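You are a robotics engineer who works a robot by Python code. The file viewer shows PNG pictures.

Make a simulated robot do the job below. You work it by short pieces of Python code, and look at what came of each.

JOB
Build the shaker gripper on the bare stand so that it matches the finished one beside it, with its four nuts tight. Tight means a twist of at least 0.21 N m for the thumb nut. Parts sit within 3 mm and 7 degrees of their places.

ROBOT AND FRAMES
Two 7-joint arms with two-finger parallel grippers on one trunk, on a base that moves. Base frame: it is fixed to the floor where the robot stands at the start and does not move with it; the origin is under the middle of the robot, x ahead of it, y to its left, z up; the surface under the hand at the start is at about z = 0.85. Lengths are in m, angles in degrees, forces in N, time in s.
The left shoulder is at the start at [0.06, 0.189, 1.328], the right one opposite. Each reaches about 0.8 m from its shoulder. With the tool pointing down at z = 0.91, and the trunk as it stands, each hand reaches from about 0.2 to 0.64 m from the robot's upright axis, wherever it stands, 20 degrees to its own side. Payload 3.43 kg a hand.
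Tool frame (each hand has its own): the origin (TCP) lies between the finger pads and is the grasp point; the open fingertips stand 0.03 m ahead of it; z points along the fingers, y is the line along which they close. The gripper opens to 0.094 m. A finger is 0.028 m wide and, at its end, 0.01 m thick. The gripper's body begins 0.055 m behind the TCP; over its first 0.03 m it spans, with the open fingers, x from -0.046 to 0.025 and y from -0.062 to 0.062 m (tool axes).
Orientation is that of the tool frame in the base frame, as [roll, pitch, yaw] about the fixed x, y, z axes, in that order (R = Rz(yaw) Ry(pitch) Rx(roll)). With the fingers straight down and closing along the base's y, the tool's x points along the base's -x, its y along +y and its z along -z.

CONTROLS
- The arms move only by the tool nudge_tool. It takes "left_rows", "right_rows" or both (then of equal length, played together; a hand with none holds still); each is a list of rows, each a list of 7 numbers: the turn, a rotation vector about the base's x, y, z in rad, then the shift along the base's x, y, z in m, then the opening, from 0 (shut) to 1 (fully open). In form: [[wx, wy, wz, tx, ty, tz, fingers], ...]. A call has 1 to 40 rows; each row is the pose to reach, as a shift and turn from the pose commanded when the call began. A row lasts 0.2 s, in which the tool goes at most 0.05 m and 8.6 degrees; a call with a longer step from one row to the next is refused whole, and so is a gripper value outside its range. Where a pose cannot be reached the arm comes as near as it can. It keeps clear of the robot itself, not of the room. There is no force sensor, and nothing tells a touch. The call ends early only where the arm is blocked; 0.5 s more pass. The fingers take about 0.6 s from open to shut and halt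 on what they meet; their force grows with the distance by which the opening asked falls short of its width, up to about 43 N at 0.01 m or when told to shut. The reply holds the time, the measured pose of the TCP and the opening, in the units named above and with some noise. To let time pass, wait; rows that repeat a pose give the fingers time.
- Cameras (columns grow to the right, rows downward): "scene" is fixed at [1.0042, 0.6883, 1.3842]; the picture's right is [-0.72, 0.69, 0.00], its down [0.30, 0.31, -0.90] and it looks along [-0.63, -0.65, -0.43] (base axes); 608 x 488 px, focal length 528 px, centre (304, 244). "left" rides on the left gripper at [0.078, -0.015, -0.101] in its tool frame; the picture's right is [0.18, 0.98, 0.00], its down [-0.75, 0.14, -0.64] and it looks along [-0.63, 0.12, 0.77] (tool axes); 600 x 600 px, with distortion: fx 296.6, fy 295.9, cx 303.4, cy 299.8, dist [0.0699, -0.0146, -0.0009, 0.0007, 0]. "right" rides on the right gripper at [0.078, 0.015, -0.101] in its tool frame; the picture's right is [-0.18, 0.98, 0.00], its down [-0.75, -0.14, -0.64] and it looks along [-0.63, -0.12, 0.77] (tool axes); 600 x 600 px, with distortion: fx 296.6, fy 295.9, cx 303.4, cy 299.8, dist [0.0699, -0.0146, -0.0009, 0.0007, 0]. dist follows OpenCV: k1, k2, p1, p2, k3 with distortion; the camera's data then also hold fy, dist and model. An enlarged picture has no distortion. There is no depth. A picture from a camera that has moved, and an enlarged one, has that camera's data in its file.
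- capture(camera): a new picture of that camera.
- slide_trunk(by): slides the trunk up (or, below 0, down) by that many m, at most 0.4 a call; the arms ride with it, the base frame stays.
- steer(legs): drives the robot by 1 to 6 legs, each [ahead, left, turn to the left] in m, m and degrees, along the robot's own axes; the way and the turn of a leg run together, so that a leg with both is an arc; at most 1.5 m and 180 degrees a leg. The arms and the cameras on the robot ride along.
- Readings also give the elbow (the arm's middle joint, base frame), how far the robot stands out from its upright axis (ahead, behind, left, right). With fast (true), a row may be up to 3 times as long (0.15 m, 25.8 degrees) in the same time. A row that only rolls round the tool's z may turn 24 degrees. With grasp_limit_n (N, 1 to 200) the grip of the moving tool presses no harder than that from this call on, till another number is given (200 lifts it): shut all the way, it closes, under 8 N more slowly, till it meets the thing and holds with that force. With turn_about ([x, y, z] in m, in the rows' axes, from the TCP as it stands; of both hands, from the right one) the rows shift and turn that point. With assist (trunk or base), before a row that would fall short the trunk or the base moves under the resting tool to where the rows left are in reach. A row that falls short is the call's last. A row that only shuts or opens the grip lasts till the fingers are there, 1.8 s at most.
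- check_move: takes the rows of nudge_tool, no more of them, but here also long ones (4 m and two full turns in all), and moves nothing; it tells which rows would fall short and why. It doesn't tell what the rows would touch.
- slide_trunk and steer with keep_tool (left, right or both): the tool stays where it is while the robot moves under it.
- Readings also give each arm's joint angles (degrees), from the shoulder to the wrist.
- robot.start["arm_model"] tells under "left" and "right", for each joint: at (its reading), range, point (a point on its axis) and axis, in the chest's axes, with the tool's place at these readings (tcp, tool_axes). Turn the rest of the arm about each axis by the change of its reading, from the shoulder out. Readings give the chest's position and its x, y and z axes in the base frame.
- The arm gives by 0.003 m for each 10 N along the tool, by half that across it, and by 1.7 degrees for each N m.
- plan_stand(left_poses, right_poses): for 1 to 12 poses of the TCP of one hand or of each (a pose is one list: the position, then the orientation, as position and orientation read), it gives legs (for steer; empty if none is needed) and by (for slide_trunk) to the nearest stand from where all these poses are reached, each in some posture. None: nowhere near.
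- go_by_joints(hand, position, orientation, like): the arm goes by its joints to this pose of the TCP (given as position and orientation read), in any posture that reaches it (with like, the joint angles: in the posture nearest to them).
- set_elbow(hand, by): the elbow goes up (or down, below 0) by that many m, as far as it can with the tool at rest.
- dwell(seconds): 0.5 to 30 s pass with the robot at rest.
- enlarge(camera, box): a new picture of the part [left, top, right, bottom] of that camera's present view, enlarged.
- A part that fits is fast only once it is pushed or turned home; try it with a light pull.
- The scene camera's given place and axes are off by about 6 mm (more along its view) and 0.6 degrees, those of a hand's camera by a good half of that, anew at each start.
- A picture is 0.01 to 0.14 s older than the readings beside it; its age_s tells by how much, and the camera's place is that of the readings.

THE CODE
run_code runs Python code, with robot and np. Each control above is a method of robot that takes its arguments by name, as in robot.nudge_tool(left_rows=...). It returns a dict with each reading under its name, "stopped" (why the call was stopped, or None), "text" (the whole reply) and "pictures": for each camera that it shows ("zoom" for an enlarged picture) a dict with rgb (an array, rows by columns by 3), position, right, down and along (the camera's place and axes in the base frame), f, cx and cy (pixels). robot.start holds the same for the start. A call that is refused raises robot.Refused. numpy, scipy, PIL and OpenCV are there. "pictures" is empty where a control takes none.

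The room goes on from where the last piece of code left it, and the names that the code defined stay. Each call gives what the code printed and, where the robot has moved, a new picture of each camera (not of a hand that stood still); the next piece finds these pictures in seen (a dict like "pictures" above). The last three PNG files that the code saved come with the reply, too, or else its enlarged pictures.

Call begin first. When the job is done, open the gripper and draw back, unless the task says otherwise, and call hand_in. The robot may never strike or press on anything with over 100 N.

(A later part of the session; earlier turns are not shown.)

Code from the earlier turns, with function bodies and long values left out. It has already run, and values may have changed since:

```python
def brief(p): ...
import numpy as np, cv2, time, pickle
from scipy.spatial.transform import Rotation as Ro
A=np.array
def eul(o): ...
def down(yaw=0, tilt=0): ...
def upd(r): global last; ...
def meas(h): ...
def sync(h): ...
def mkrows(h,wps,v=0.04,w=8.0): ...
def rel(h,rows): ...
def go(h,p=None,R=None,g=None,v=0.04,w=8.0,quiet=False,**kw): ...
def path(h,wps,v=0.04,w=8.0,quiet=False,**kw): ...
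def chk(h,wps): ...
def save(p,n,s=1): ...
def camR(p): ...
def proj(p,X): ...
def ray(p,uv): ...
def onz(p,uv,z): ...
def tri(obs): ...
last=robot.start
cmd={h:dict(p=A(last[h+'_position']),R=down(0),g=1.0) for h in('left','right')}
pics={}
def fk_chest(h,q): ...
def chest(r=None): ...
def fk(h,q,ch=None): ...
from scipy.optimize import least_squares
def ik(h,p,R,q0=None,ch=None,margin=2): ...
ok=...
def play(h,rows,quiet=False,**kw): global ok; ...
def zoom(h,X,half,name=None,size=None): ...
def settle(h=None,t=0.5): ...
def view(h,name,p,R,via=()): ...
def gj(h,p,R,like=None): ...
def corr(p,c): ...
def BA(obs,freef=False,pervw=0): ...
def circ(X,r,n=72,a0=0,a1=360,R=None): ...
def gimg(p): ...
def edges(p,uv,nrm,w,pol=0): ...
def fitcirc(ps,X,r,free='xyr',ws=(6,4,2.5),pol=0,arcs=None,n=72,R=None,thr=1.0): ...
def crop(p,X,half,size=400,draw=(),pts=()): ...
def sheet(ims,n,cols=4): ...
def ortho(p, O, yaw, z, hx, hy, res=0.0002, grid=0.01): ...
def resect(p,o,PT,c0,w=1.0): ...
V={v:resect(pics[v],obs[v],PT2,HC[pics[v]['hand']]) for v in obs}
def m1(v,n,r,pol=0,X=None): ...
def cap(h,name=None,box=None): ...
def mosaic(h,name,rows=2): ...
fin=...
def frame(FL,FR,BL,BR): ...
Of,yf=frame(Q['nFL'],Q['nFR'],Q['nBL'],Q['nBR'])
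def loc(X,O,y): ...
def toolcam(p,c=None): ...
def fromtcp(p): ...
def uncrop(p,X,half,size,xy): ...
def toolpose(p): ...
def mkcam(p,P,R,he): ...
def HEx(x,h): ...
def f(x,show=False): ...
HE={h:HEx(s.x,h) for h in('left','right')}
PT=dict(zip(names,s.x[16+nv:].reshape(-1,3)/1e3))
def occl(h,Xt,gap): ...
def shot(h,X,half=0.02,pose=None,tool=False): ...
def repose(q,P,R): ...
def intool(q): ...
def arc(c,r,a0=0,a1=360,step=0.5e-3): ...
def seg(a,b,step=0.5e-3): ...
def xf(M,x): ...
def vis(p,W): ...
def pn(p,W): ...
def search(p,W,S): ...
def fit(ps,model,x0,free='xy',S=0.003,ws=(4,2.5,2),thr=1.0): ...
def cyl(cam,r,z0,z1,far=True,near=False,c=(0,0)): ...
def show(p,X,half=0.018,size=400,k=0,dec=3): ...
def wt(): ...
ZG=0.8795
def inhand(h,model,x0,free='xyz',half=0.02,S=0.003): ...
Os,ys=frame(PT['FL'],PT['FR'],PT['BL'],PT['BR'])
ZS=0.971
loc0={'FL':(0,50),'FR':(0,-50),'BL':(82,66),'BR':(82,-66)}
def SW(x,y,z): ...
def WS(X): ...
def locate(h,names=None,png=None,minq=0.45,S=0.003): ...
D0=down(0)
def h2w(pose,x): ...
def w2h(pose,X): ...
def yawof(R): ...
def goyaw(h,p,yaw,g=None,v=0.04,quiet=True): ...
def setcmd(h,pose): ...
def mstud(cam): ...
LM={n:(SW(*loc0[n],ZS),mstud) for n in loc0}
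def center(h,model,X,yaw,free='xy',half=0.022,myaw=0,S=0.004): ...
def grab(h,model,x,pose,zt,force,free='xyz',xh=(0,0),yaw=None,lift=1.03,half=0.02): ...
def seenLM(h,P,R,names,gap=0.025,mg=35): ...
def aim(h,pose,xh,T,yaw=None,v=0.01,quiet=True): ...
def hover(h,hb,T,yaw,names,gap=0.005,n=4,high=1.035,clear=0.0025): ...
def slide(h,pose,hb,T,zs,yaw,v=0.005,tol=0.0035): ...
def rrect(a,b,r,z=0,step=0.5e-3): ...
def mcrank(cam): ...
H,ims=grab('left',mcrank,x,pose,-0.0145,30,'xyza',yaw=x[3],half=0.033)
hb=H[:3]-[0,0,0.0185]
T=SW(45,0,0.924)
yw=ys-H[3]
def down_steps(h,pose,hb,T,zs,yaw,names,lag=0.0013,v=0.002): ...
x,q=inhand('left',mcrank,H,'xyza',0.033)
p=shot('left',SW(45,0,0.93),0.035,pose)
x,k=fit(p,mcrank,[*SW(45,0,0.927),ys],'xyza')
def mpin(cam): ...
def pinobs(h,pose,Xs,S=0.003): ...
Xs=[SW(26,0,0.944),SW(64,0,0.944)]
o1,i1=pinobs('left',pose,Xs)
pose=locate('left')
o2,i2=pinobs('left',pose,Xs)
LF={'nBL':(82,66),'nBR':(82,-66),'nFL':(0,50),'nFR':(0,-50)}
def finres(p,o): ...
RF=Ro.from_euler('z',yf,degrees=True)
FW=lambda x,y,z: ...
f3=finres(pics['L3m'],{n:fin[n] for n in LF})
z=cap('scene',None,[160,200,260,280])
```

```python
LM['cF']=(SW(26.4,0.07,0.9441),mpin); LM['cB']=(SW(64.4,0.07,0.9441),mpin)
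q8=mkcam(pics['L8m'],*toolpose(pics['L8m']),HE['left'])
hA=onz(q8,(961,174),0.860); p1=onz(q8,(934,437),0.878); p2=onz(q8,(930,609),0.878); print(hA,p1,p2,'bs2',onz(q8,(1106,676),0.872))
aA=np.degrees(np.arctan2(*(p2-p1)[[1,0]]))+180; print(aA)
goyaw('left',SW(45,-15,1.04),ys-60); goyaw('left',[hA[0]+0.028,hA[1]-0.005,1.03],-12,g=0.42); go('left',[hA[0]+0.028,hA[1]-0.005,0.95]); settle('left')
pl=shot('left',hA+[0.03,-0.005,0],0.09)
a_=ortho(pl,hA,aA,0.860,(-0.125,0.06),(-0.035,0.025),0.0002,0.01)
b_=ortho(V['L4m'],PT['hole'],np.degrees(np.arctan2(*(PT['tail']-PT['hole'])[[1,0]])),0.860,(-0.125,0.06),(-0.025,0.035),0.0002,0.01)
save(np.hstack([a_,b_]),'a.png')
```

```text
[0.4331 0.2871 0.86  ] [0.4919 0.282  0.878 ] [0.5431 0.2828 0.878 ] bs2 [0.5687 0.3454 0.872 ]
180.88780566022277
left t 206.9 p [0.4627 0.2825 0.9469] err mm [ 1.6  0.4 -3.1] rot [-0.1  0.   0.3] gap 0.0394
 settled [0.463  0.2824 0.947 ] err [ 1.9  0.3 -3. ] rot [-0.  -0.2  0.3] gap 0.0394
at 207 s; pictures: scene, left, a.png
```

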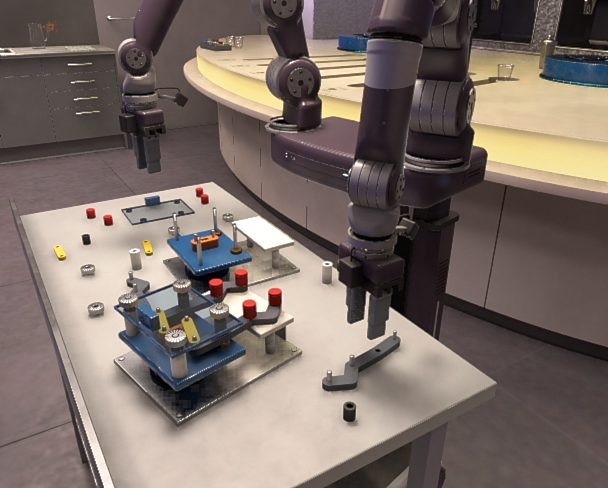

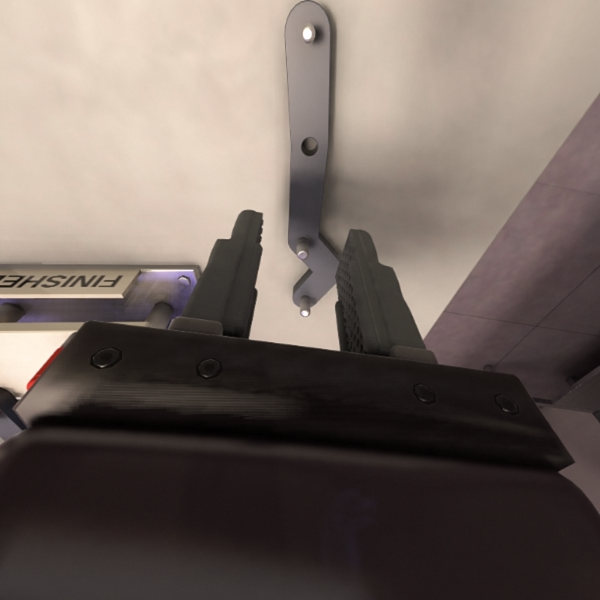

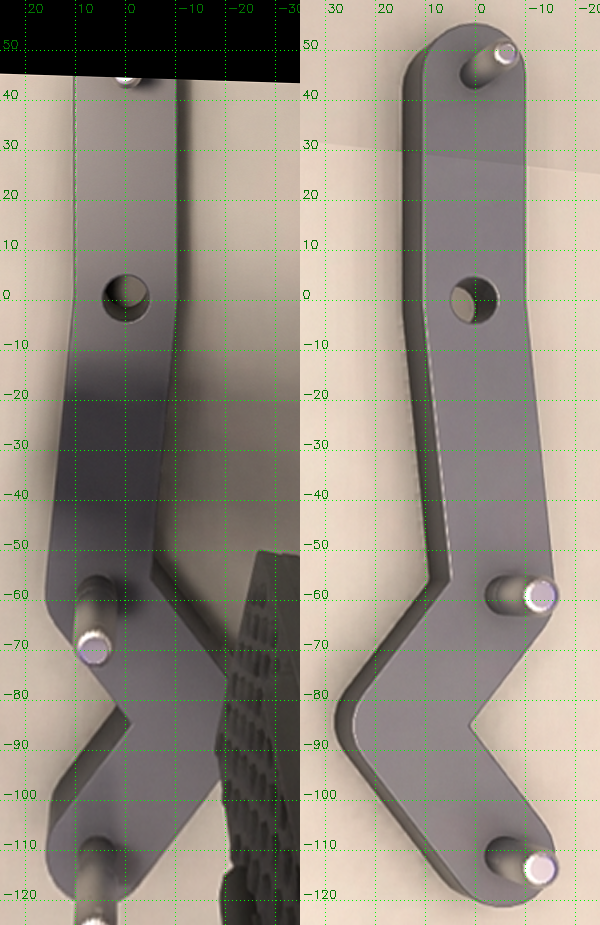

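```python
def mlever(s,pins=True):
    C=A([[45,0],[0,0],[-59,6*s],[-85,-14*s],[-111,6*s]])/1e3; L=[arc([0,0,0],0.0046,step=2e-4),arc([0.045,0,0],0.0099,-90,90)]
    for a,b,t0,t1 in zip(C[:-1],C[1:],(0,0,.25,.25),(1,.9,.75,1)):
        d=(b-a)/np.linalg.norm(b-a); n=A([-d[1],d[0]])*0.0099
        for k in(-1,1): L.append(seg([*(a+(b-a)*t0+k*n),0],[*(a+(b-a)*t1+k*n),0],1e-3))
    if pins: L+=[arc([0.045,0,0.016],0.0019,step=2e-4)]+[arc([x,0.006*s,0.018],0.0023,step=2e-4) for x in(-0.059,-0.111)]
    return np.concatenate(L)
mA=mlever(1); mB=mlever(-1)
def lever_pick(h,m,s,X,a):
    bar=np.degrees(np.arctan2(6*s,-59)); G=A([-0.030,0.00305*s,0]); xh=Ro.from_euler('z',-bar,degrees=True).apply(-G); print(xh)
    yaw=(a+bar+180)%360-180; Pg=A(X)+Ro.from_euler('z',a,degrees=True).apply(G)
    goyaw(h,[Pg[0],Pg[1],ZG+0.035],yaw); settle()
    p=shot(h,Pg,0.075); x,k=fit(p,m,[*X,a],'xyza',ws=(5,4,3,2)); print(x,k,w2h((p['P'],p['R']),x[:3]))
    return x,(p['P'],p['R']),xh,(x[3]+bar+180)%360-180,show(p,Pg,0.075,600)
x,pose,xh,yw,im=lever_pick('left',mA,1,hA,aA); save(im,'a.png')
```

```text
[-0.0302 -0.      0.    ]
[  0.4317   0.2878   0.8621 180.9538   0.       0.    ] 0.86 [-0.0348  0.0006 -0.0494]
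at 209 s; pictures: scene, left, a.png
```

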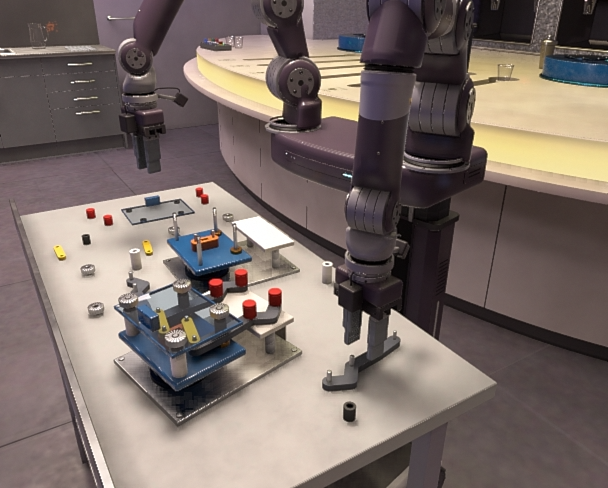

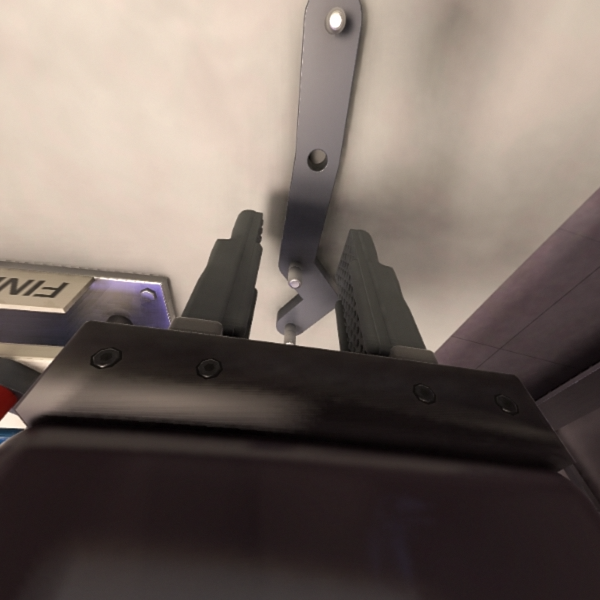

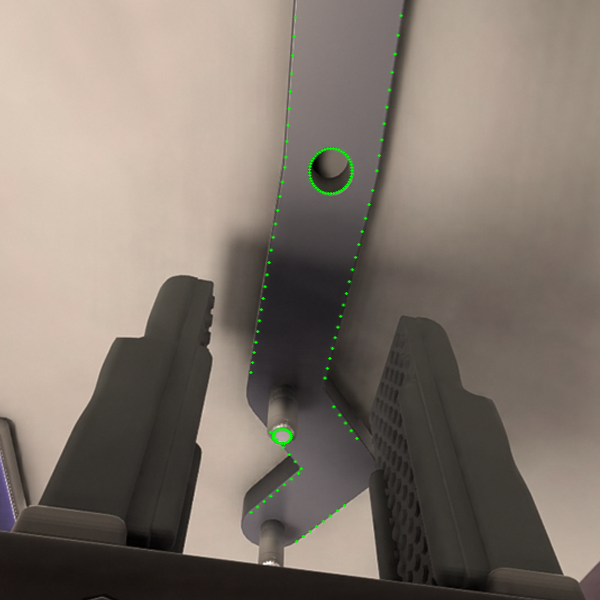

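```python
H,ims=grab('left',mA,x,pose,-0.020,40,'xyza',xh=xh[:2],yaw=yw,half=0.055)
H2,q=inhand('left',mA,H,'xyzap',0.055,S=0)
sheet(ims,'a.png')
hb=H[:3]-[0,0,0.012]; T=LM['FR'][0]; yw=ys-H[3]; print(yw)
R=down(yw); print(seenLM('left',T-(R*D0.inv()).apply(hb)+[0,0,0.003],R,LM,0.02))
```

```text
part [  0.432    0.2874   0.8614 181.1202] 0.86 in hand frame [-28.9   0.3 -24.9]
 settled [0.4612 0.2835 0.8817] err [-0.8 -1.4  0.2] rot [ 0.1  0.1 -0.1] gap 0.0202
 settled [0.4635 0.2856 1.0319] err [1.5 0.7 1.9] rot [-0.   0.1  0.2] gap 0.0202
 in hand [-29.4   -0.25 -20.5 ] [186.02   0.     0.  ] 0.73
 in hand [-30.73  -0.62 -16.72] [186.16   0.    -3.91] 0.91
-198.6398945921486
['FL', 'FR', 'cF']
at 215 s; pictures: scene, left, a.png
```

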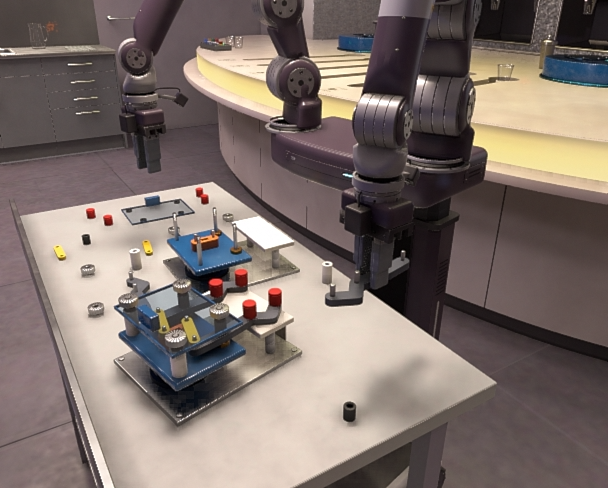

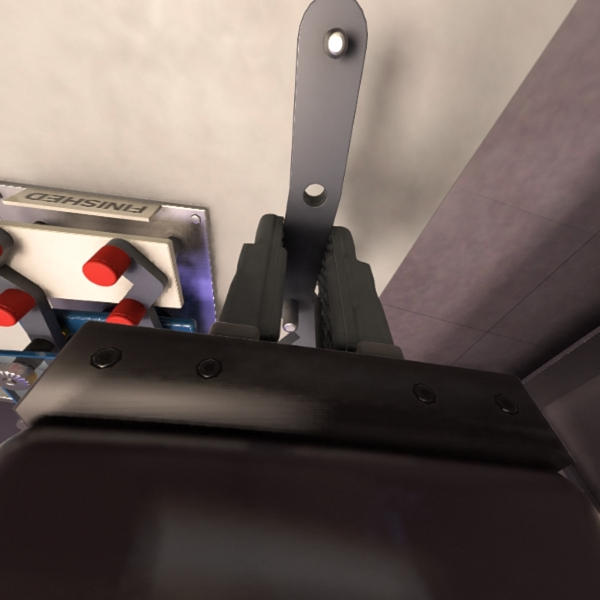

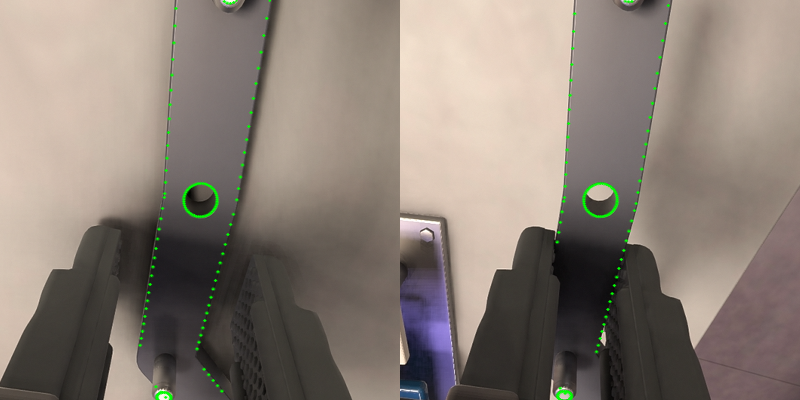

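```python
def leverhand(h,m,x0,free='xyzap'):
    ps=[intool(shot(h,[0.066,0,0.012],0.032,tool=True)),intool(shot(h,[0.025,0,0.02],0.032,tool=True)),intool(shot(h,[-0.025,0,0.012],0.032,tool=True))]
    x,k=fit(ps,m,x0,free,S=0,ws=(14,10,6,4,3,2)); print(' in hand',np.round(x[:3]*1e3,2),np.round(x[3:],2),k)
    ims=[]
    for p,W in zip(ps,fit.W):
        im=p['rgb'].copy()
        for u in proj(p,W[::2]): cv2.circle(im,(int(u[0]),int(u[1])),2,(0,255,0),-1)
        ims.append(cv2.resize(im,(400,400),interpolation=cv2.INTER_AREA))
    return x,ims
H2,ims=leverhand('left',mA,H2); settle(t=2); H3,ims=leverhand('left',mA,H2)
z=cap('scene',None,[315,225,425,315]); sheet(ims,'a.png'); 
pose=meas('left'); z2=z['rgb'].copy()
for Hx,c in((H,(255,0,0)),(H3,(0,255,0))):
    for u in proj(z,h2w(pose,xf(mA,Hx)[::6,:3])): cv2.circle(z2,(int(u[0]),int(u[1])),1,c,-1)
save(z2,'b.png',1.5)
```

```text
in hand [-30.74  -0.58 -16.7 ] [186.16   0.    -3.91] 0.82
 in hand [-30.73  -0.58 -16.72] [186.17   0.    -3.89] 0.83
at 217 s; pictures: scene, a.png, b.png
```

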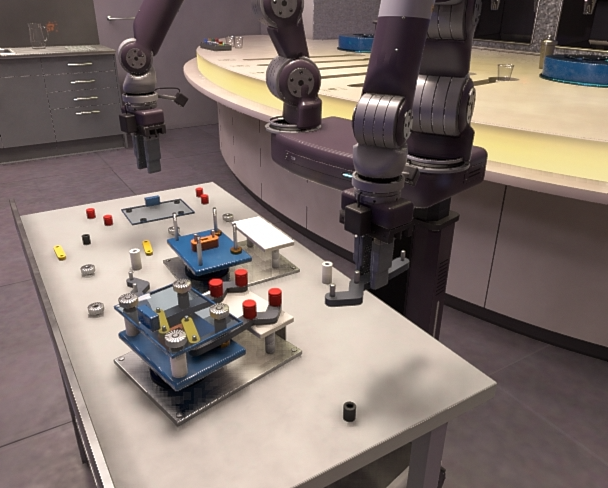

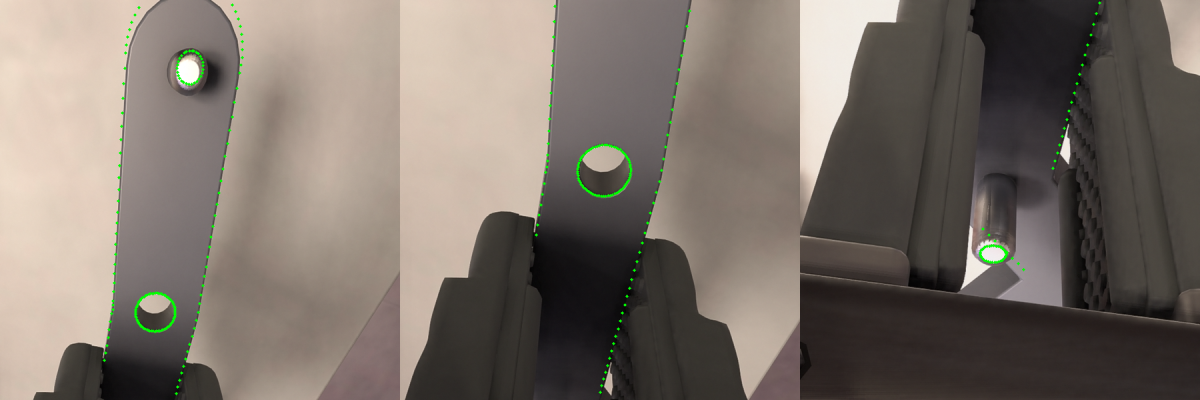

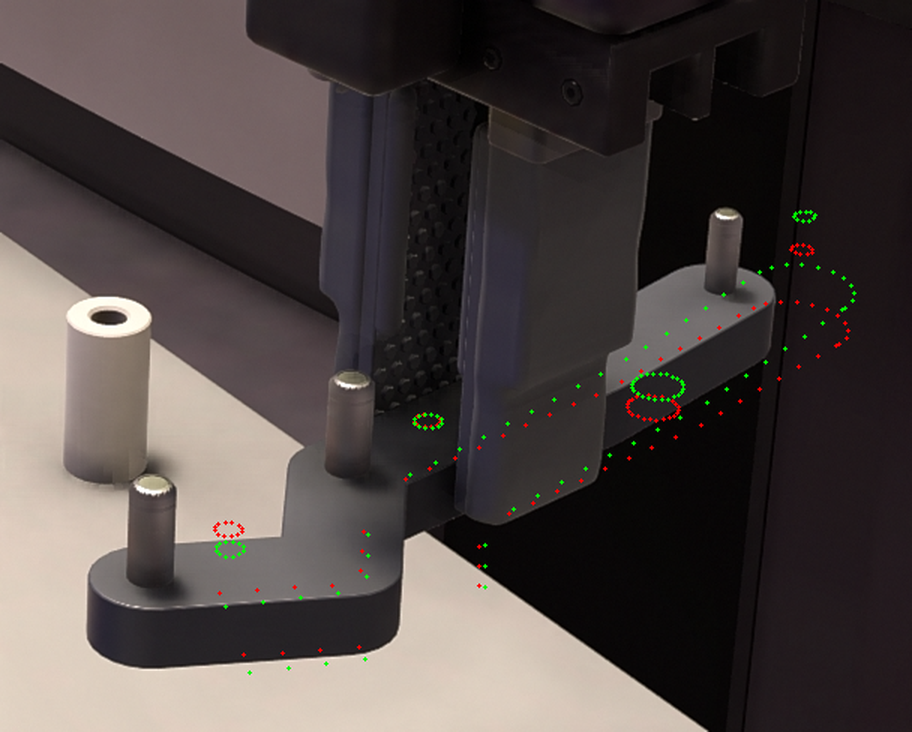

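```python
def mlevp(s): return np.concatenate([arc([0,0,0],0.0046,step=2e-4),arc([0.045,0,0.016],0.0016,step=1.5e-4),arc([-0.059,0.006*s,0.018],0.0021,step=1.5e-4),arc([0.045,0,0],0.0099,-90,90)])
H4,ims=leverhand('left',mlevp(1),H,'xyza')
H=H4; hb=H[:3]-[0,0,0.012]; yw=ys-H[3]
go('left',cmd['left']['p']+[0,0,0.02],quiet=True)
goyaw('left',[0.44,0.12,1.05],-100)
pose=hover('left',hb,T,yw,['FL','cF','cB','BR','BL']); print(last['left_joint angles'],yawof(pose[1])+H[3]-ys)
p=shot('left',h2w(pose,H[:3]),0.012,pose); ims.append(crop(p,h2w(pose,H[:3]),0.01,400,[xf(mstud(A([0,0,1.])),[*T,0,0,0])[::2,:3]]))
sheet([cv2.resize(i,(400,400)) for i in ims+locate.ims],'a.png',4)
```

```text
in hand [-29.1   -0.17 -21.17] [185.88   0.     0.  ] 0.89
 locate ['FL', 'cF'] corr [ 0.2  0.9 -1.2 -0.   0.   0.3] res 0.5 sd [0.11 0.17 0.29] true-cmd [-0.9  1.8 -0.3] [ 0.46 -0.12 -0.04]
  at [ -1.23 -48.22 978.69]
 locate ['FL', 'cF'] corr [ 0.6  0.9 -0.7  0.  -0.1  0.3] res 0.4 sd [0.1  0.16 0.27] true-cmd [-0.4  0.4 -0.4] [-0.12 -0.05 -0.04]
  at [ -0.44 -49.83 973.15]
 locate ['FL', 'cF'] corr [ 0.3  0.8 -0.7  0.  -0.2  0.6] res 0.5 sd [0.11 0.16 0.27] true-cmd [ 0.2 -0.2  0.3] [-0.04  0.    0.02]
  at [  0.23 -50.15 973.85]
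[-58.7, 30.6, 22.4, 91.6, 0.0, 35.1, -140.0] 359.97899050976275
at 228 s; pictures: scene, left, a.png
```

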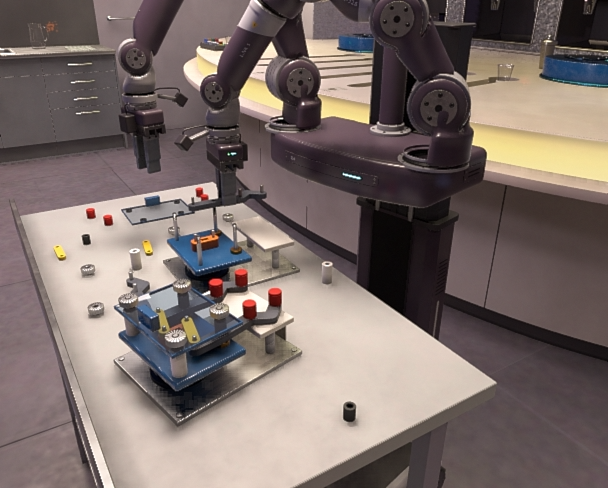

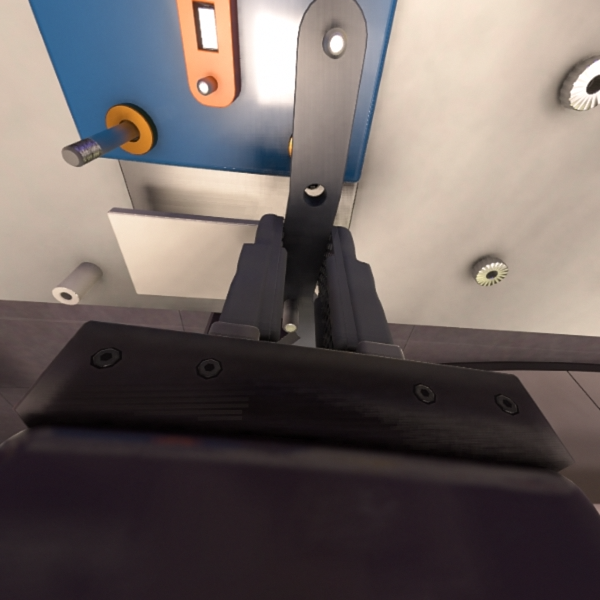

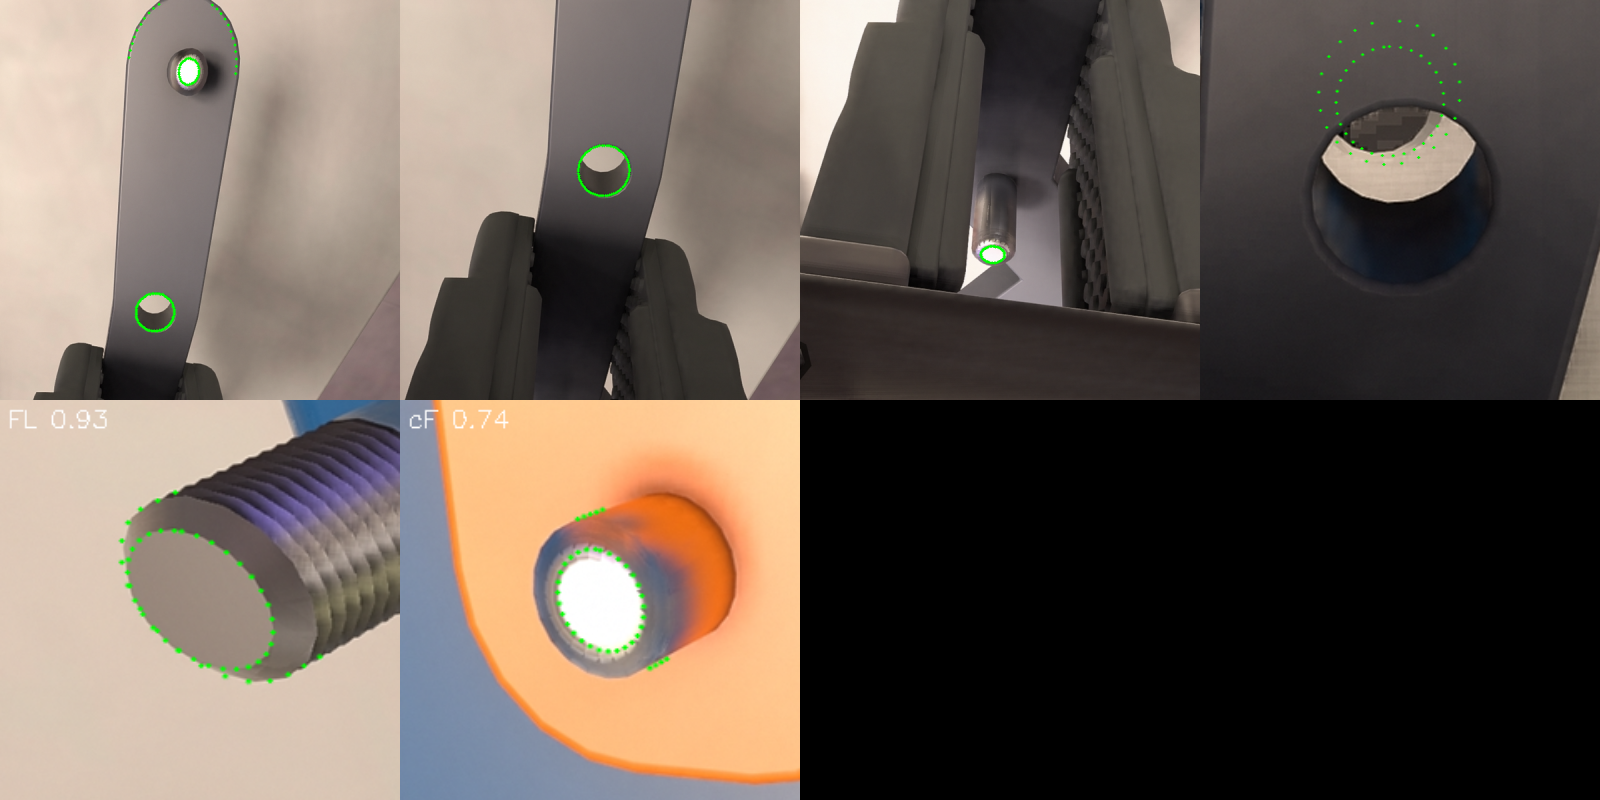

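```python
def yawun(h):
    q=last[h+'_joint angles']; e=q[0]+q[6]+q[4]*np.cos(np.radians(q[5])); e=e if h=='left' else -e
    y=yawof(cmd[h]['R']); return y+360*round((e-y)/360)
def goyaw(h,p,yaw,g=None,v=0.04,quiet=True):
    y0=yawun(h); p0=cmd[h]['p']; p=p0 if p is None else A(p,float); n=max(1,int(np.ceil(abs(yaw-y0)/60)))
    wps=[(p0+(p-p0)*i/n,down(y0+(yaw-y0)*i/n),g) for i in range(1,n+1)]
    t=chk(h,wps)
    if 'every row' not in t: raise RuntimeError(t)
    r=path(h,wps,v=v,quiet=quiet)
    if not ok: raise RuntimeError('move fell short')
    return r
print(yawun('left'),yawun('right'))
NM=['FL','cF','cB']
pose=down_steps('left',pose,hb,T,[0.9712,0.968,0.961],yw,NM)
if h2w(pose,hb)[2]<0.9625: pose=down_steps('left',pose,hb,T,[0.948,0.935,0.922,0.918],yw,NM+['FR'],lag=0.002,v=0.004)
save(np.hstack(locate.ims),'a.png')
```

```text
-198.54110229094314 0.0
 locate ['FL', 'cF'] corr [ 0.6  1.  -0.6  0.  -0.1  0.3] res 0.4 sd [0.1  0.16 0.26] true-cmd [-0.6 -0.8 -0. ] [ 0.02 -0.01 -0.06]
  want z 971.2 at [ -0.41 -50.96 971.16]
 locate ['FL', 'cF'] corr [ 0.5  1.5 -1.1 -0.  -0.   0.2] res 0.5 sd [0.1  0.16 0.26] true-cmd [ 0.3 -0.5  1.1] [ 0.08 -0.12  0.15]
  want z 968.0 at [  0.51 -50.29 969.19]
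 locate ['FL', 'cF'] corr [ 1.   1.4 -1.1 -0.1  0.   0.1] res 0.4 sd [0.09 0.14 0.23] true-cmd [-0.7  0.8 -1.7] [-0.11  0.1  -0.12]
  want z 961.0 at [ -0.87 -49.52 959.26]
 locate ['FL', 'cF', 'FR'] corr [ 0.4  0.6 -0.8  0.4  0.2  0.8] res 5.3 sd [0.07 0.1  0.16] true-cmd [ 0.4 -0.4  1. ] [0.17 0.11 0.09]
  want z 948.0 at [  0.39 -50.22 948.96]
 locate ['cF', 'FR'] corr [ 1.  -0.1  0.6  1.4  0.   2.7] res 1.3 sd [0.08 0.1  0.22] true-cmd [ 0.5 -0.4  0.8] [-0.06 -0.13  0.12]
  want z 935.0 at [  0.6  -50.21 935.85]
 locate ['cF', 'FR'] corr [ 1.5  0.3 -0.2  1.5  0.1  3.3] res 1.3 sd [0.07 0.1  0.18] true-cmd [-0.1  0.2 -0.3] [-0.03 -0.   -0.03]
  want z 922.0 at [ -0.14 -49.9  921.69]
 locate ['cF', 'FR'] corr [ 0.8  0.3 -0.3  1.5  0.1  3. ] res 1.2 sd [0.07 0.09 0.17] true-cmd [-0.1 -0.4  0.4] [ 0.06 -0.08  0.13]
  want z 918.0 at [  0.04 -50.27 918.38]
at 238 s; pictures: scene, left, a.png
```

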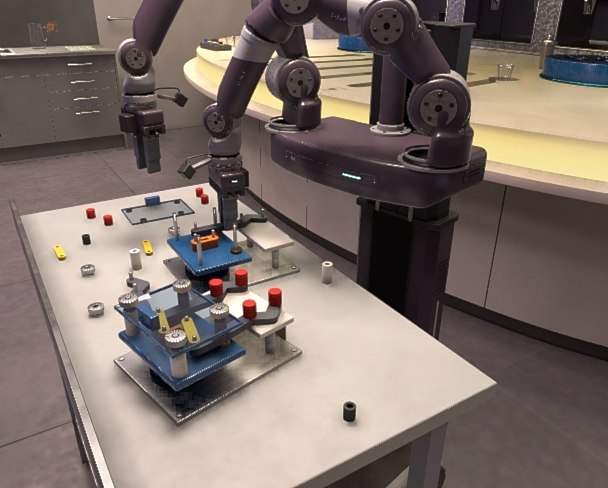

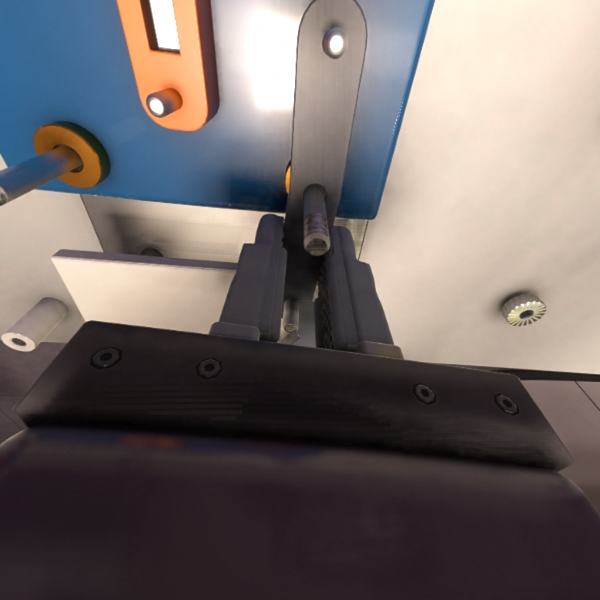

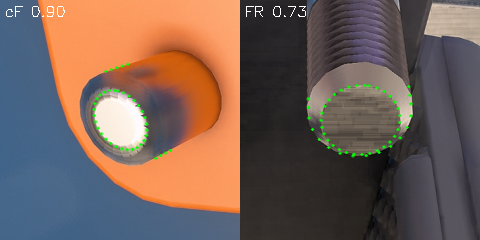

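```python
pose=down_steps('left',pose,hb,T,[0.9155],yw,['cF','FR'],lag=0.002)
go('left',g=0.32,quiet=True); go('left',cmd['left']['p']+[0,0,0.02],v=0.01,quiet=True); go('left',cmd['left']['p']*[1,1,0]+[0,0,1.012],v=0.02); settle()
pose=locate('left',['FL','FR','cF','cB'])
def levercheck(h,pose,s):
    X=SW(0,-50*s,0.928); ps=[shot(h,SW(x_,-50*s,0.935),0.03,pose) for x_ in(35,-50)]
    x,k=fit(ps,mlevp(s),[*X,ys],'xyza',S=0.002,ws=(6,4,3,2)); print('lever',WS(x[:3]),round(x[3]-ys,2),k,'tail',WS(xf(A([[.045,0,.016,1,0,0]]),x)[0,:3]))
    return x,[crop(p,W.mean(0),0.035,400,[W[::2]]) for p,W in zip(ps,fit.W)]
xA,ims=levercheck('left',pose,1); sheet(ims,'a.png')
```

```text
locate ['cF', 'FR'] corr [ 0.1 -0.3  0.3  1.8  0.   3.8] res 1.3 sd [0.07 0.1  0.17] true-cmd [-0.2 -0.2  1.3] [0.03 0.18 0.18]
  want z 915.5 at [ -0.23 -50.11 916.71]
left t 241.6 p [ 0.3852 -0.1668  1.0122] err mm [-0.7 -1.4  0.2] rot [-0.1  0.1 -0.4] gap 0.0301
 locate ['FL', 'FR', 'cF'] corr [ 1.   0.2 -0.4  0.1  0.2 -0.5] res 3.6 sd [0.09 0.12 0.21] true-cmd [-0.5 -0.2 -0.5] [-0.   0.2 -0.5]
lever [ -0.45 -50.32 928.3 ] 0.15 0.71 tail [ 44.55 -50.2  944.3 ]
at 242 s; pictures: scene, left, a.png
```

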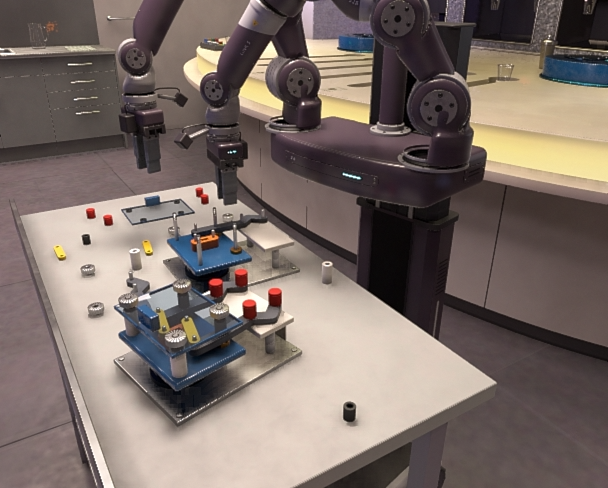

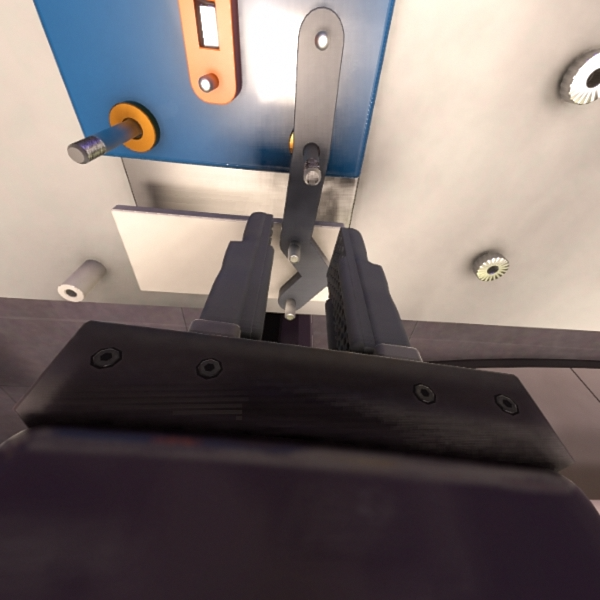

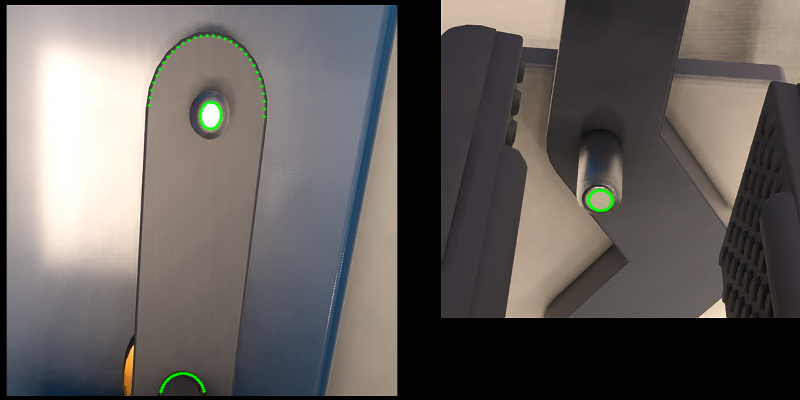

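```python
go('left',cmd['left']['p']*[1,1,0]+[0,0,1.05],quiet=True)
goyaw('left',[0.46,0.10,1.06],-90); goyaw('left',[0.47,0.28,1.06],0)
aB=np.degrees(np.arctan2(*(PT['tail']-PT['hole'])[[1,0]])); hB=PT['hole']*[1,1,0]+[0,0,0.8615]
sync('right'); goyaw('right',[0.628,-0.125,1.04],-103,g=0.42)
x,pose,xh,yw,im=lever_pick('right',mB,-1,hB,aB); save(im,'a.png'); print(yw,last['right_joint angles'])
```

```text
[-0.0302  0.      0.    ]
[ 0.6357 -0.0951  0.8616 70.7658  0.      0.    ] 0.88 [-0.0294 -0.0006 -0.0519]
-103.42744142435512 [-8.0, 51.3, 20.1, 75.3, 0.0, 33.4, 111.7]
at 255 s; pictures: scene, right, left, a.png
```

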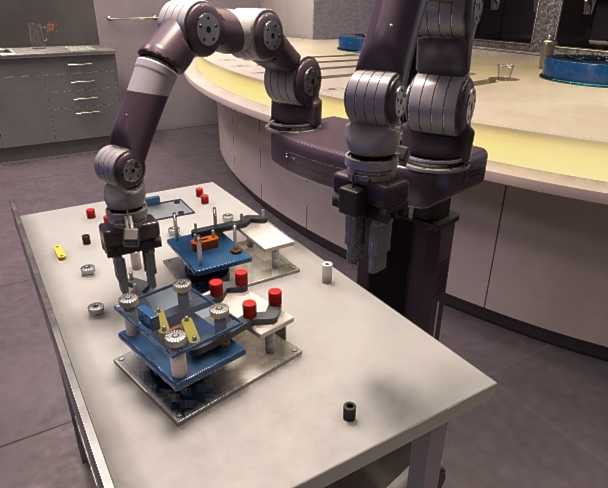

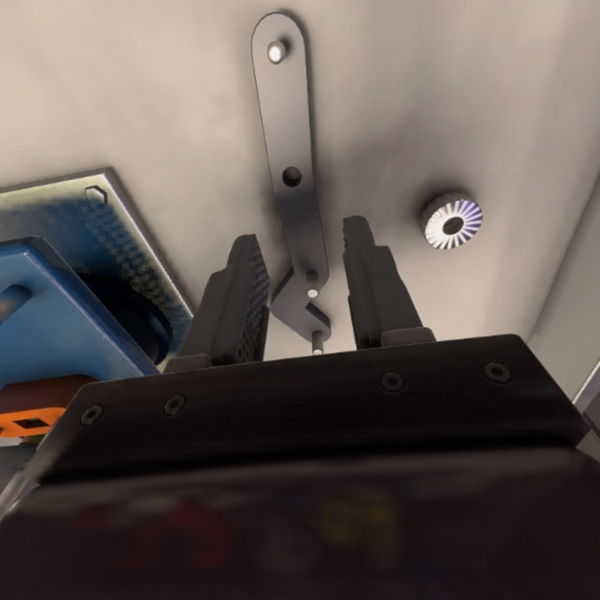

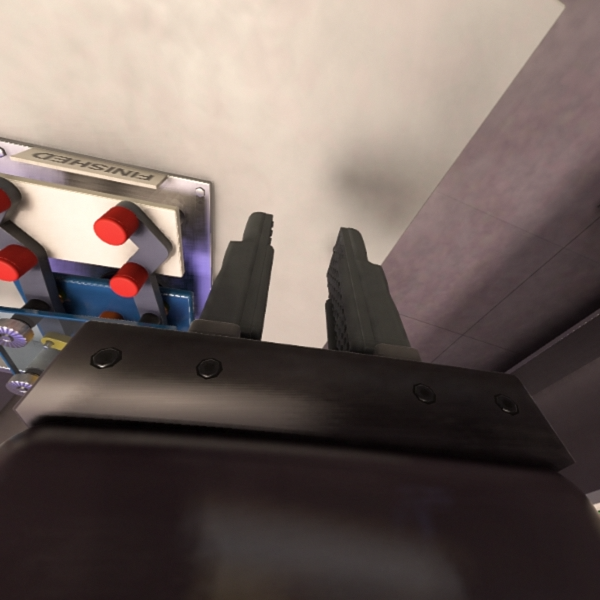

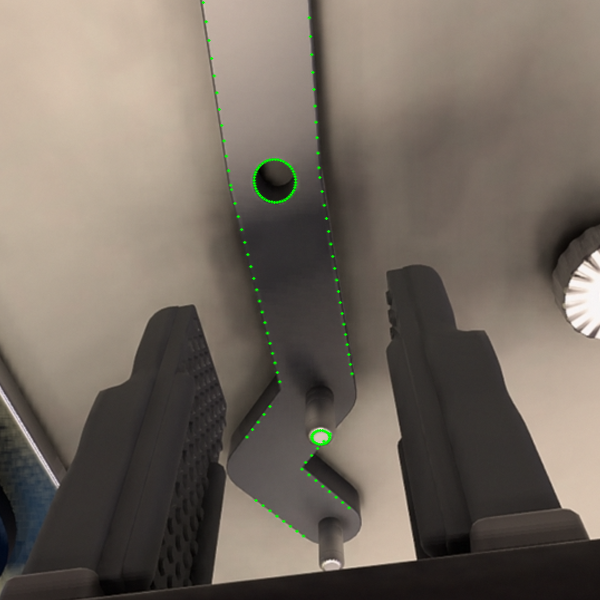

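```python
H,ims0=grab('right',mB,x,pose,-0.020,40,'xyza',xh=xh[:2],yaw=yw,half=0.055,lift=1.05)
H,ims=leverhand('right',mlevp(-1),H,'xyza')
hb=H[:3]-[0,0,0.012]; yw=(ys-H[3])%360; T=LM['FL'][0]; print(yw)
goyaw('right',[0.53,-0.13,1.05],60)
NM=['FR','cF','cB','tR']; LM['tR']=(SW(44.55,-50.2,0.9443),mpin)
pose=hover('right',hb,T,yw,NM); print(last['right_joint angles'],yawof(pose[1])+H[3]-ys)
p=shot('right',h2w(pose,H[:3]),0.012,pose); ims.append(crop(p,h2w(pose,H[:3]),0.01,400,[xf(mstud(A([0,0,1.])),[*T,0,0,0])[::2,:3]]))
sheet([cv2.resize(i,(300,300)) for i in ims+locate.ims],'a.png',4)
```

```text
part [ 0.6353 -0.0959  0.8615 70.7655] 0.83 in hand frame [-30.2   1.1 -23.8]
 settled [ 0.6304 -0.1244  0.8821] err [2.2 0.8 0.5] rot [-0.   0.1  0. ] gap 0.0203
 settled [ 0.6298 -0.1244  1.0508] err [1.6 0.8 0.8] rot [-0.   0.1  0. ] gap 0.0203
 in hand [-29.56  -0.33 -20.62] [174.39   0.     0.  ] 0.83
 in hand [-29.75  -0.34 -20.19] [174.35   0.     0.  ] 0.85
173.0224114725952
 locate ['FR', 'cF', 'tR'] corr [-0.5  0.5 -0.4 -0.8 -0.7 -0.8] res 3.2 sd [0.14 0.12 0.28] true-cmd [-0.2  1.5 -1.1] [-0.21 -0.06 -0.19]
  at [ -0.46  51.22 977.99]
 locate ['FR', 'cF', 'tR'] corr [-1.1  0.4 -0.8 -0.7 -0.5 -0.6] res 2.9 sd [0.14 0.12 0.27] true-cmd [0.4 0.3 0.4] [-0.    0.   -0.05]
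  at [  0.3   50.39 973.92]
 locate ['FR', 'cF', 'tR'] corr [-1.2 -0.2 -0.9 -0.6 -0.4 -0.3] res 2.4 sd [0.14 0.12 0.26] true-cmd [-0.2  0.1 -0.8] [-0.23 -0.1   0.23]
  at [ -0.19  50.09 972.74]
[-25.9, 8.0, 34.7, 121.7, -0.7, 15.5, -146.6] 360.2347424556844
at 273 s; pictures: scene, right, a.png
```

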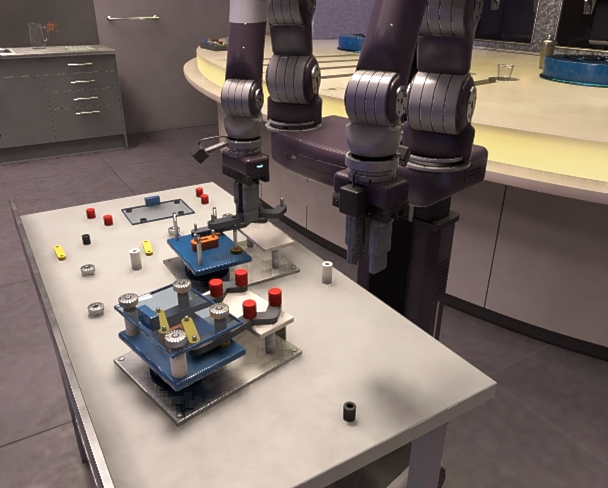

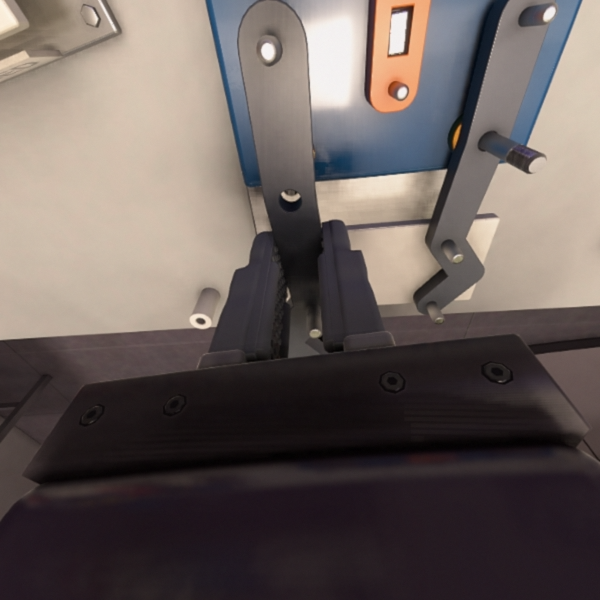

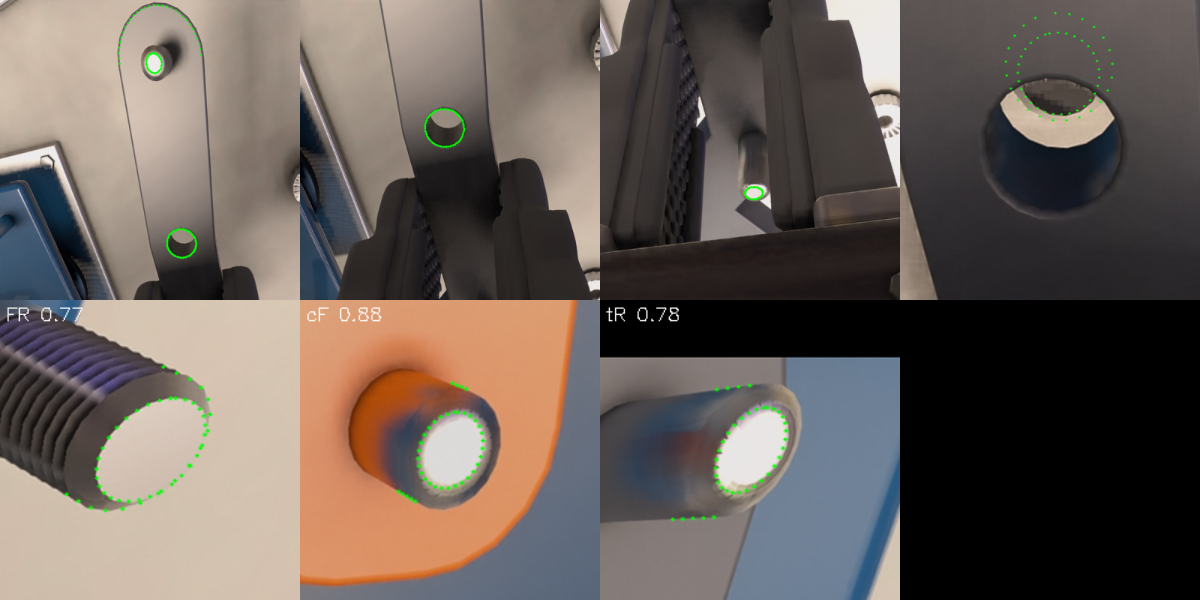

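```python
T2=SW(0.35,50,ZS)
pose=down_steps('right',pose,hb,T2,[0.9712,0.968,0.961],yw,NM)
if h2w(pose,hb)[2]<0.9625:
    pose=down_steps('right',pose,hb,T2,[0.948,0.935,0.922,0.918,0.9158],yw,['cF','FL','FR'],lag=0.002,v=0.004)
    print(yawof(pose[1])+H[3]-ys)
save(np.hstack(locate.ims),'a.png')
```

```text
locate ['FR', 'cF', 'tR'] corr [-1.7  1.1 -0.9 -0.7 -0.6 -0.7] res 3.2 sd [0.14 0.12 0.26] true-cmd [ 0.4  0.  -0.1] [0.44 0.01 0.26]
  want z 971.2 at [  0.7   50.48 971.05]
 locate ['FR', 'cF', 'tR'] corr [-1.1  0.7 -0.9 -0.7 -0.6 -0.4] res 2.9 sd [0.14 0.11 0.26] true-cmd [0.4 0.6 0.3] [-0.    0.35 -0.25]
  want z 968.0 at [  0.44  50.47 968.08]
 locate ['FR', 'cF'] corr [-1.3  0.1 -1.3  0.2  0.1 -0.2] res 0.3 sd [0.13 0.11 0.23] true-cmd [-0.3 -0.5  0.3] [ 0.05 -0.25 -0.24]
  want z 961.0 at [  0.31  49.4  961.38]
 locate ['cF', 'FL', 'FR'] corr [-0.5  0.8 -0.8  0.1  0.3 -0. ] res 1.7 sd [0.08 0.06 0.15] true-cmd [0.  0.3 0.3] [-0.07 -0.12  0.2 ]
  want z 948.0 at [  0.35  50.39 948.4 ]
 locate ['cF', 'FL'] corr [-0.8  1.  -1.4 -0.6  0.7 -1.9] res 1.2 sd [0.09 0.06 0.2 ] true-cmd [ 0.2  0.1 -0.5] [-0.03  0.08 -0.05]
  want z 935.0 at [  0.48  50.1  934.46]
 locate ['cF', 'FL'] corr [-0.5  1.  -1.1 -0.9  0.7 -2.3] res 1.2 sd [0.09 0.06 0.17] true-cmd [0.1 0.1 0.6] [-0.04 -0.04  0.01]
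  want z 922.0 at [  0.48  50.08 922.61]
 locate ['cF', 'FL'] corr [-1.3  1.2 -0.6 -1.1  0.7 -2.7] res 1.3 sd [0.09 0.07 0.16] true-cmd [ 0.2  0.1 -0. ] [ 0.05 -0.   -0.06]
  want z 918.0 at [  0.5   50.13 917.97]
 locate ['cF', 'FL'] corr [-0.7  0.5 -1.  -1.1  0.7 -3.2] res 1.3 sd [0.09 0.07 0.16] true-cmd [0.3 0.2 0.9] [ 0.12  0.17 -0.01]
  want z 915.8 at [  0.48  50.3  916.59]
360.0940420080714
at 284 s; pictures: scene, right, a.png
```

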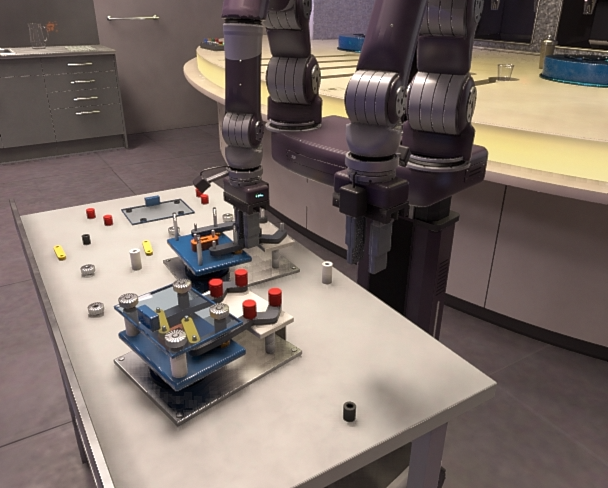

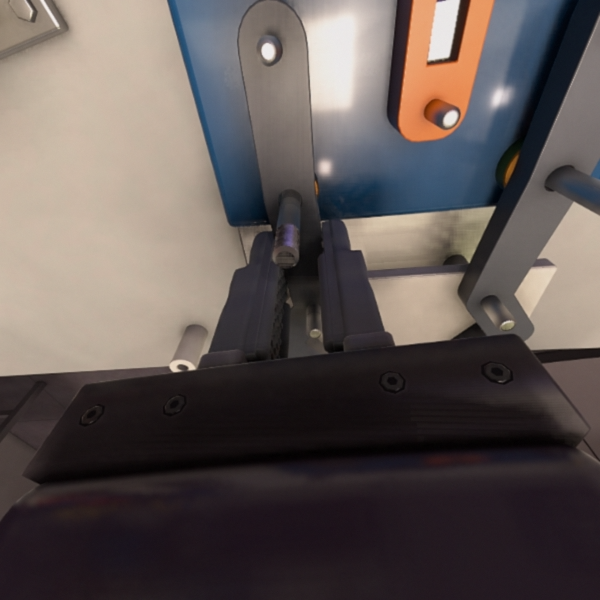

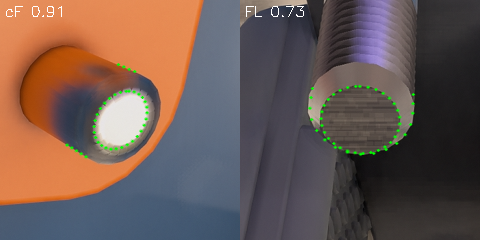

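```python
go('right',g=0.32,quiet=True); go('right',cmd['right']['p']+[0,0,0.02],v=0.01,quiet=True); go('right',cmd['right']['p']*[1,1,0]+[0,0,1.035],v=0.02,quiet=True)
def mpin7(cam): return np.concatenate([arc([0,0,0],0.0023,step=2e-4),cyl(cam,0.0035,-0.007,-0.0018,far=False)])
LM['tL']=(SW(45.3,50,0.9443),mpin)
for n,(a_,b_) in dict(kR1=(-59,-44),kR2=(-111,-44),kL1=(-59,44),kL2=(-111,44)).items(): LM[n]=(SW(a_,b_,0.9463),mpin7)
def observe(h,names):
    P,R=meas(h); out=[]; ims=[]; pose=None
    for n in seenLM(h,P,R,names,last[h+'_finger_gap'],18):
        X,m=LM[n]; p=shot(h,X,0.009,pose); pose=(p['P'],p['R'])
        try: x,k=fit(p,m,[*X,ys],S=0.0025)
        except Exception as e: continue
        im=show(p,x[:3],0.007,150,dec=3); cv2.putText(im,'%s %.2f'%(n,k),(2,12),0,0.4,(255,255,255),1); ims.append(im)
        if k>0.5: out.append((n,{k_:v for k_,v in p.items() if k_[0]!='_' and k_!='rgb'},proj(p,[x[:3]])[0]))
    return out,ims
def miniBA(Vs,fixed=tuple(loc0)):
    ns=sorted({o[0] for v in Vs for o in v}); ns=[n for n in ns if n not in fixed]; X0=A([LM[n][0] for n in ns])
    def f(x):
        r=[x[:6*len(Vs)]/np.tile([.8,.8,.8,1.2,1.2,1.2],len(Vs)),x[6*len(Vs):]/1.5]; X=dict(zip(ns,X0+x[6*len(Vs):].reshape(-1,3)/1e3))
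        for j,v in enumerate(Vs):
            d=x[6*j:6*j+6]/1e3
            for n,p,uv in v: r.append((proj(repose(p,p['P']+d[:3],Ro.from_rotvec(d[3:])*p['R']),[X.get(n,LM[n][0])])[0]-uv)/p['f']/0.0005)
        return np.concatenate(r)
    s=least_squares(f,np.zeros(6*len(Vs)+3*len(ns)),loss='soft_l1',f_scale=2); C=np.sqrt(np.diag(np.linalg.inv(s.jac.T@s.jac)))[6*len(Vs):].reshape(-1,3)
    print('rms',np.sqrt((s.fun[len(s.x):]**2).mean()))
    for n,X,c in zip(ns,X0+s.x[6*len(Vs):].reshape(-1,3)/1e3,C): LM[n]=(X,LM[n][1]); print(n,WS(X),np.round(c,2),sum(o[0]==n for v in Vs for o in v))
Vs=[];IM=[]
for P_,y_ in((SW(-25,0,1.035),ys+175),(SW(20,35,1.04),ys+90),(SW(10,0,1.04),ys),(SW(-50,0,1.04),ys),(SW(20,-35,1.04),ys-90)):
    goyaw('right',P_,y_); settle(); o,ims=observe('right',list(LM)); Vs.append(o); IM+=ims
miniBA(Vs); sheet(IM,'a.png',10)
```

```text
rms 0.7744920960836827
cB [ 64.45  -0.05 943.41] [0.12 0.08 0.28] 4
cF [ 26.46  -0.17 943.44] [0.07 0.06 0.23] 5
kL1 [-58.56  43.87 946.07] [0.09 0.08 0.27] 4
kL2 [-110.4    43.57  946.16] [0.17 0.11 0.31] 3
kR1 [-59.39 -44.16 946.11] [0.12 0.13 0.31] 3
kR2 [-111.38  -44.1   945.85] [0.2  0.15 0.33] 2
tL [ 45.39  49.85 944.25] [0.15 0.52 1.41] 1
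tR [ 44.66 -50.3  943.27] [0.08 0.12 0.62] 2
at 299 s; pictures: scene, right, a.png
```

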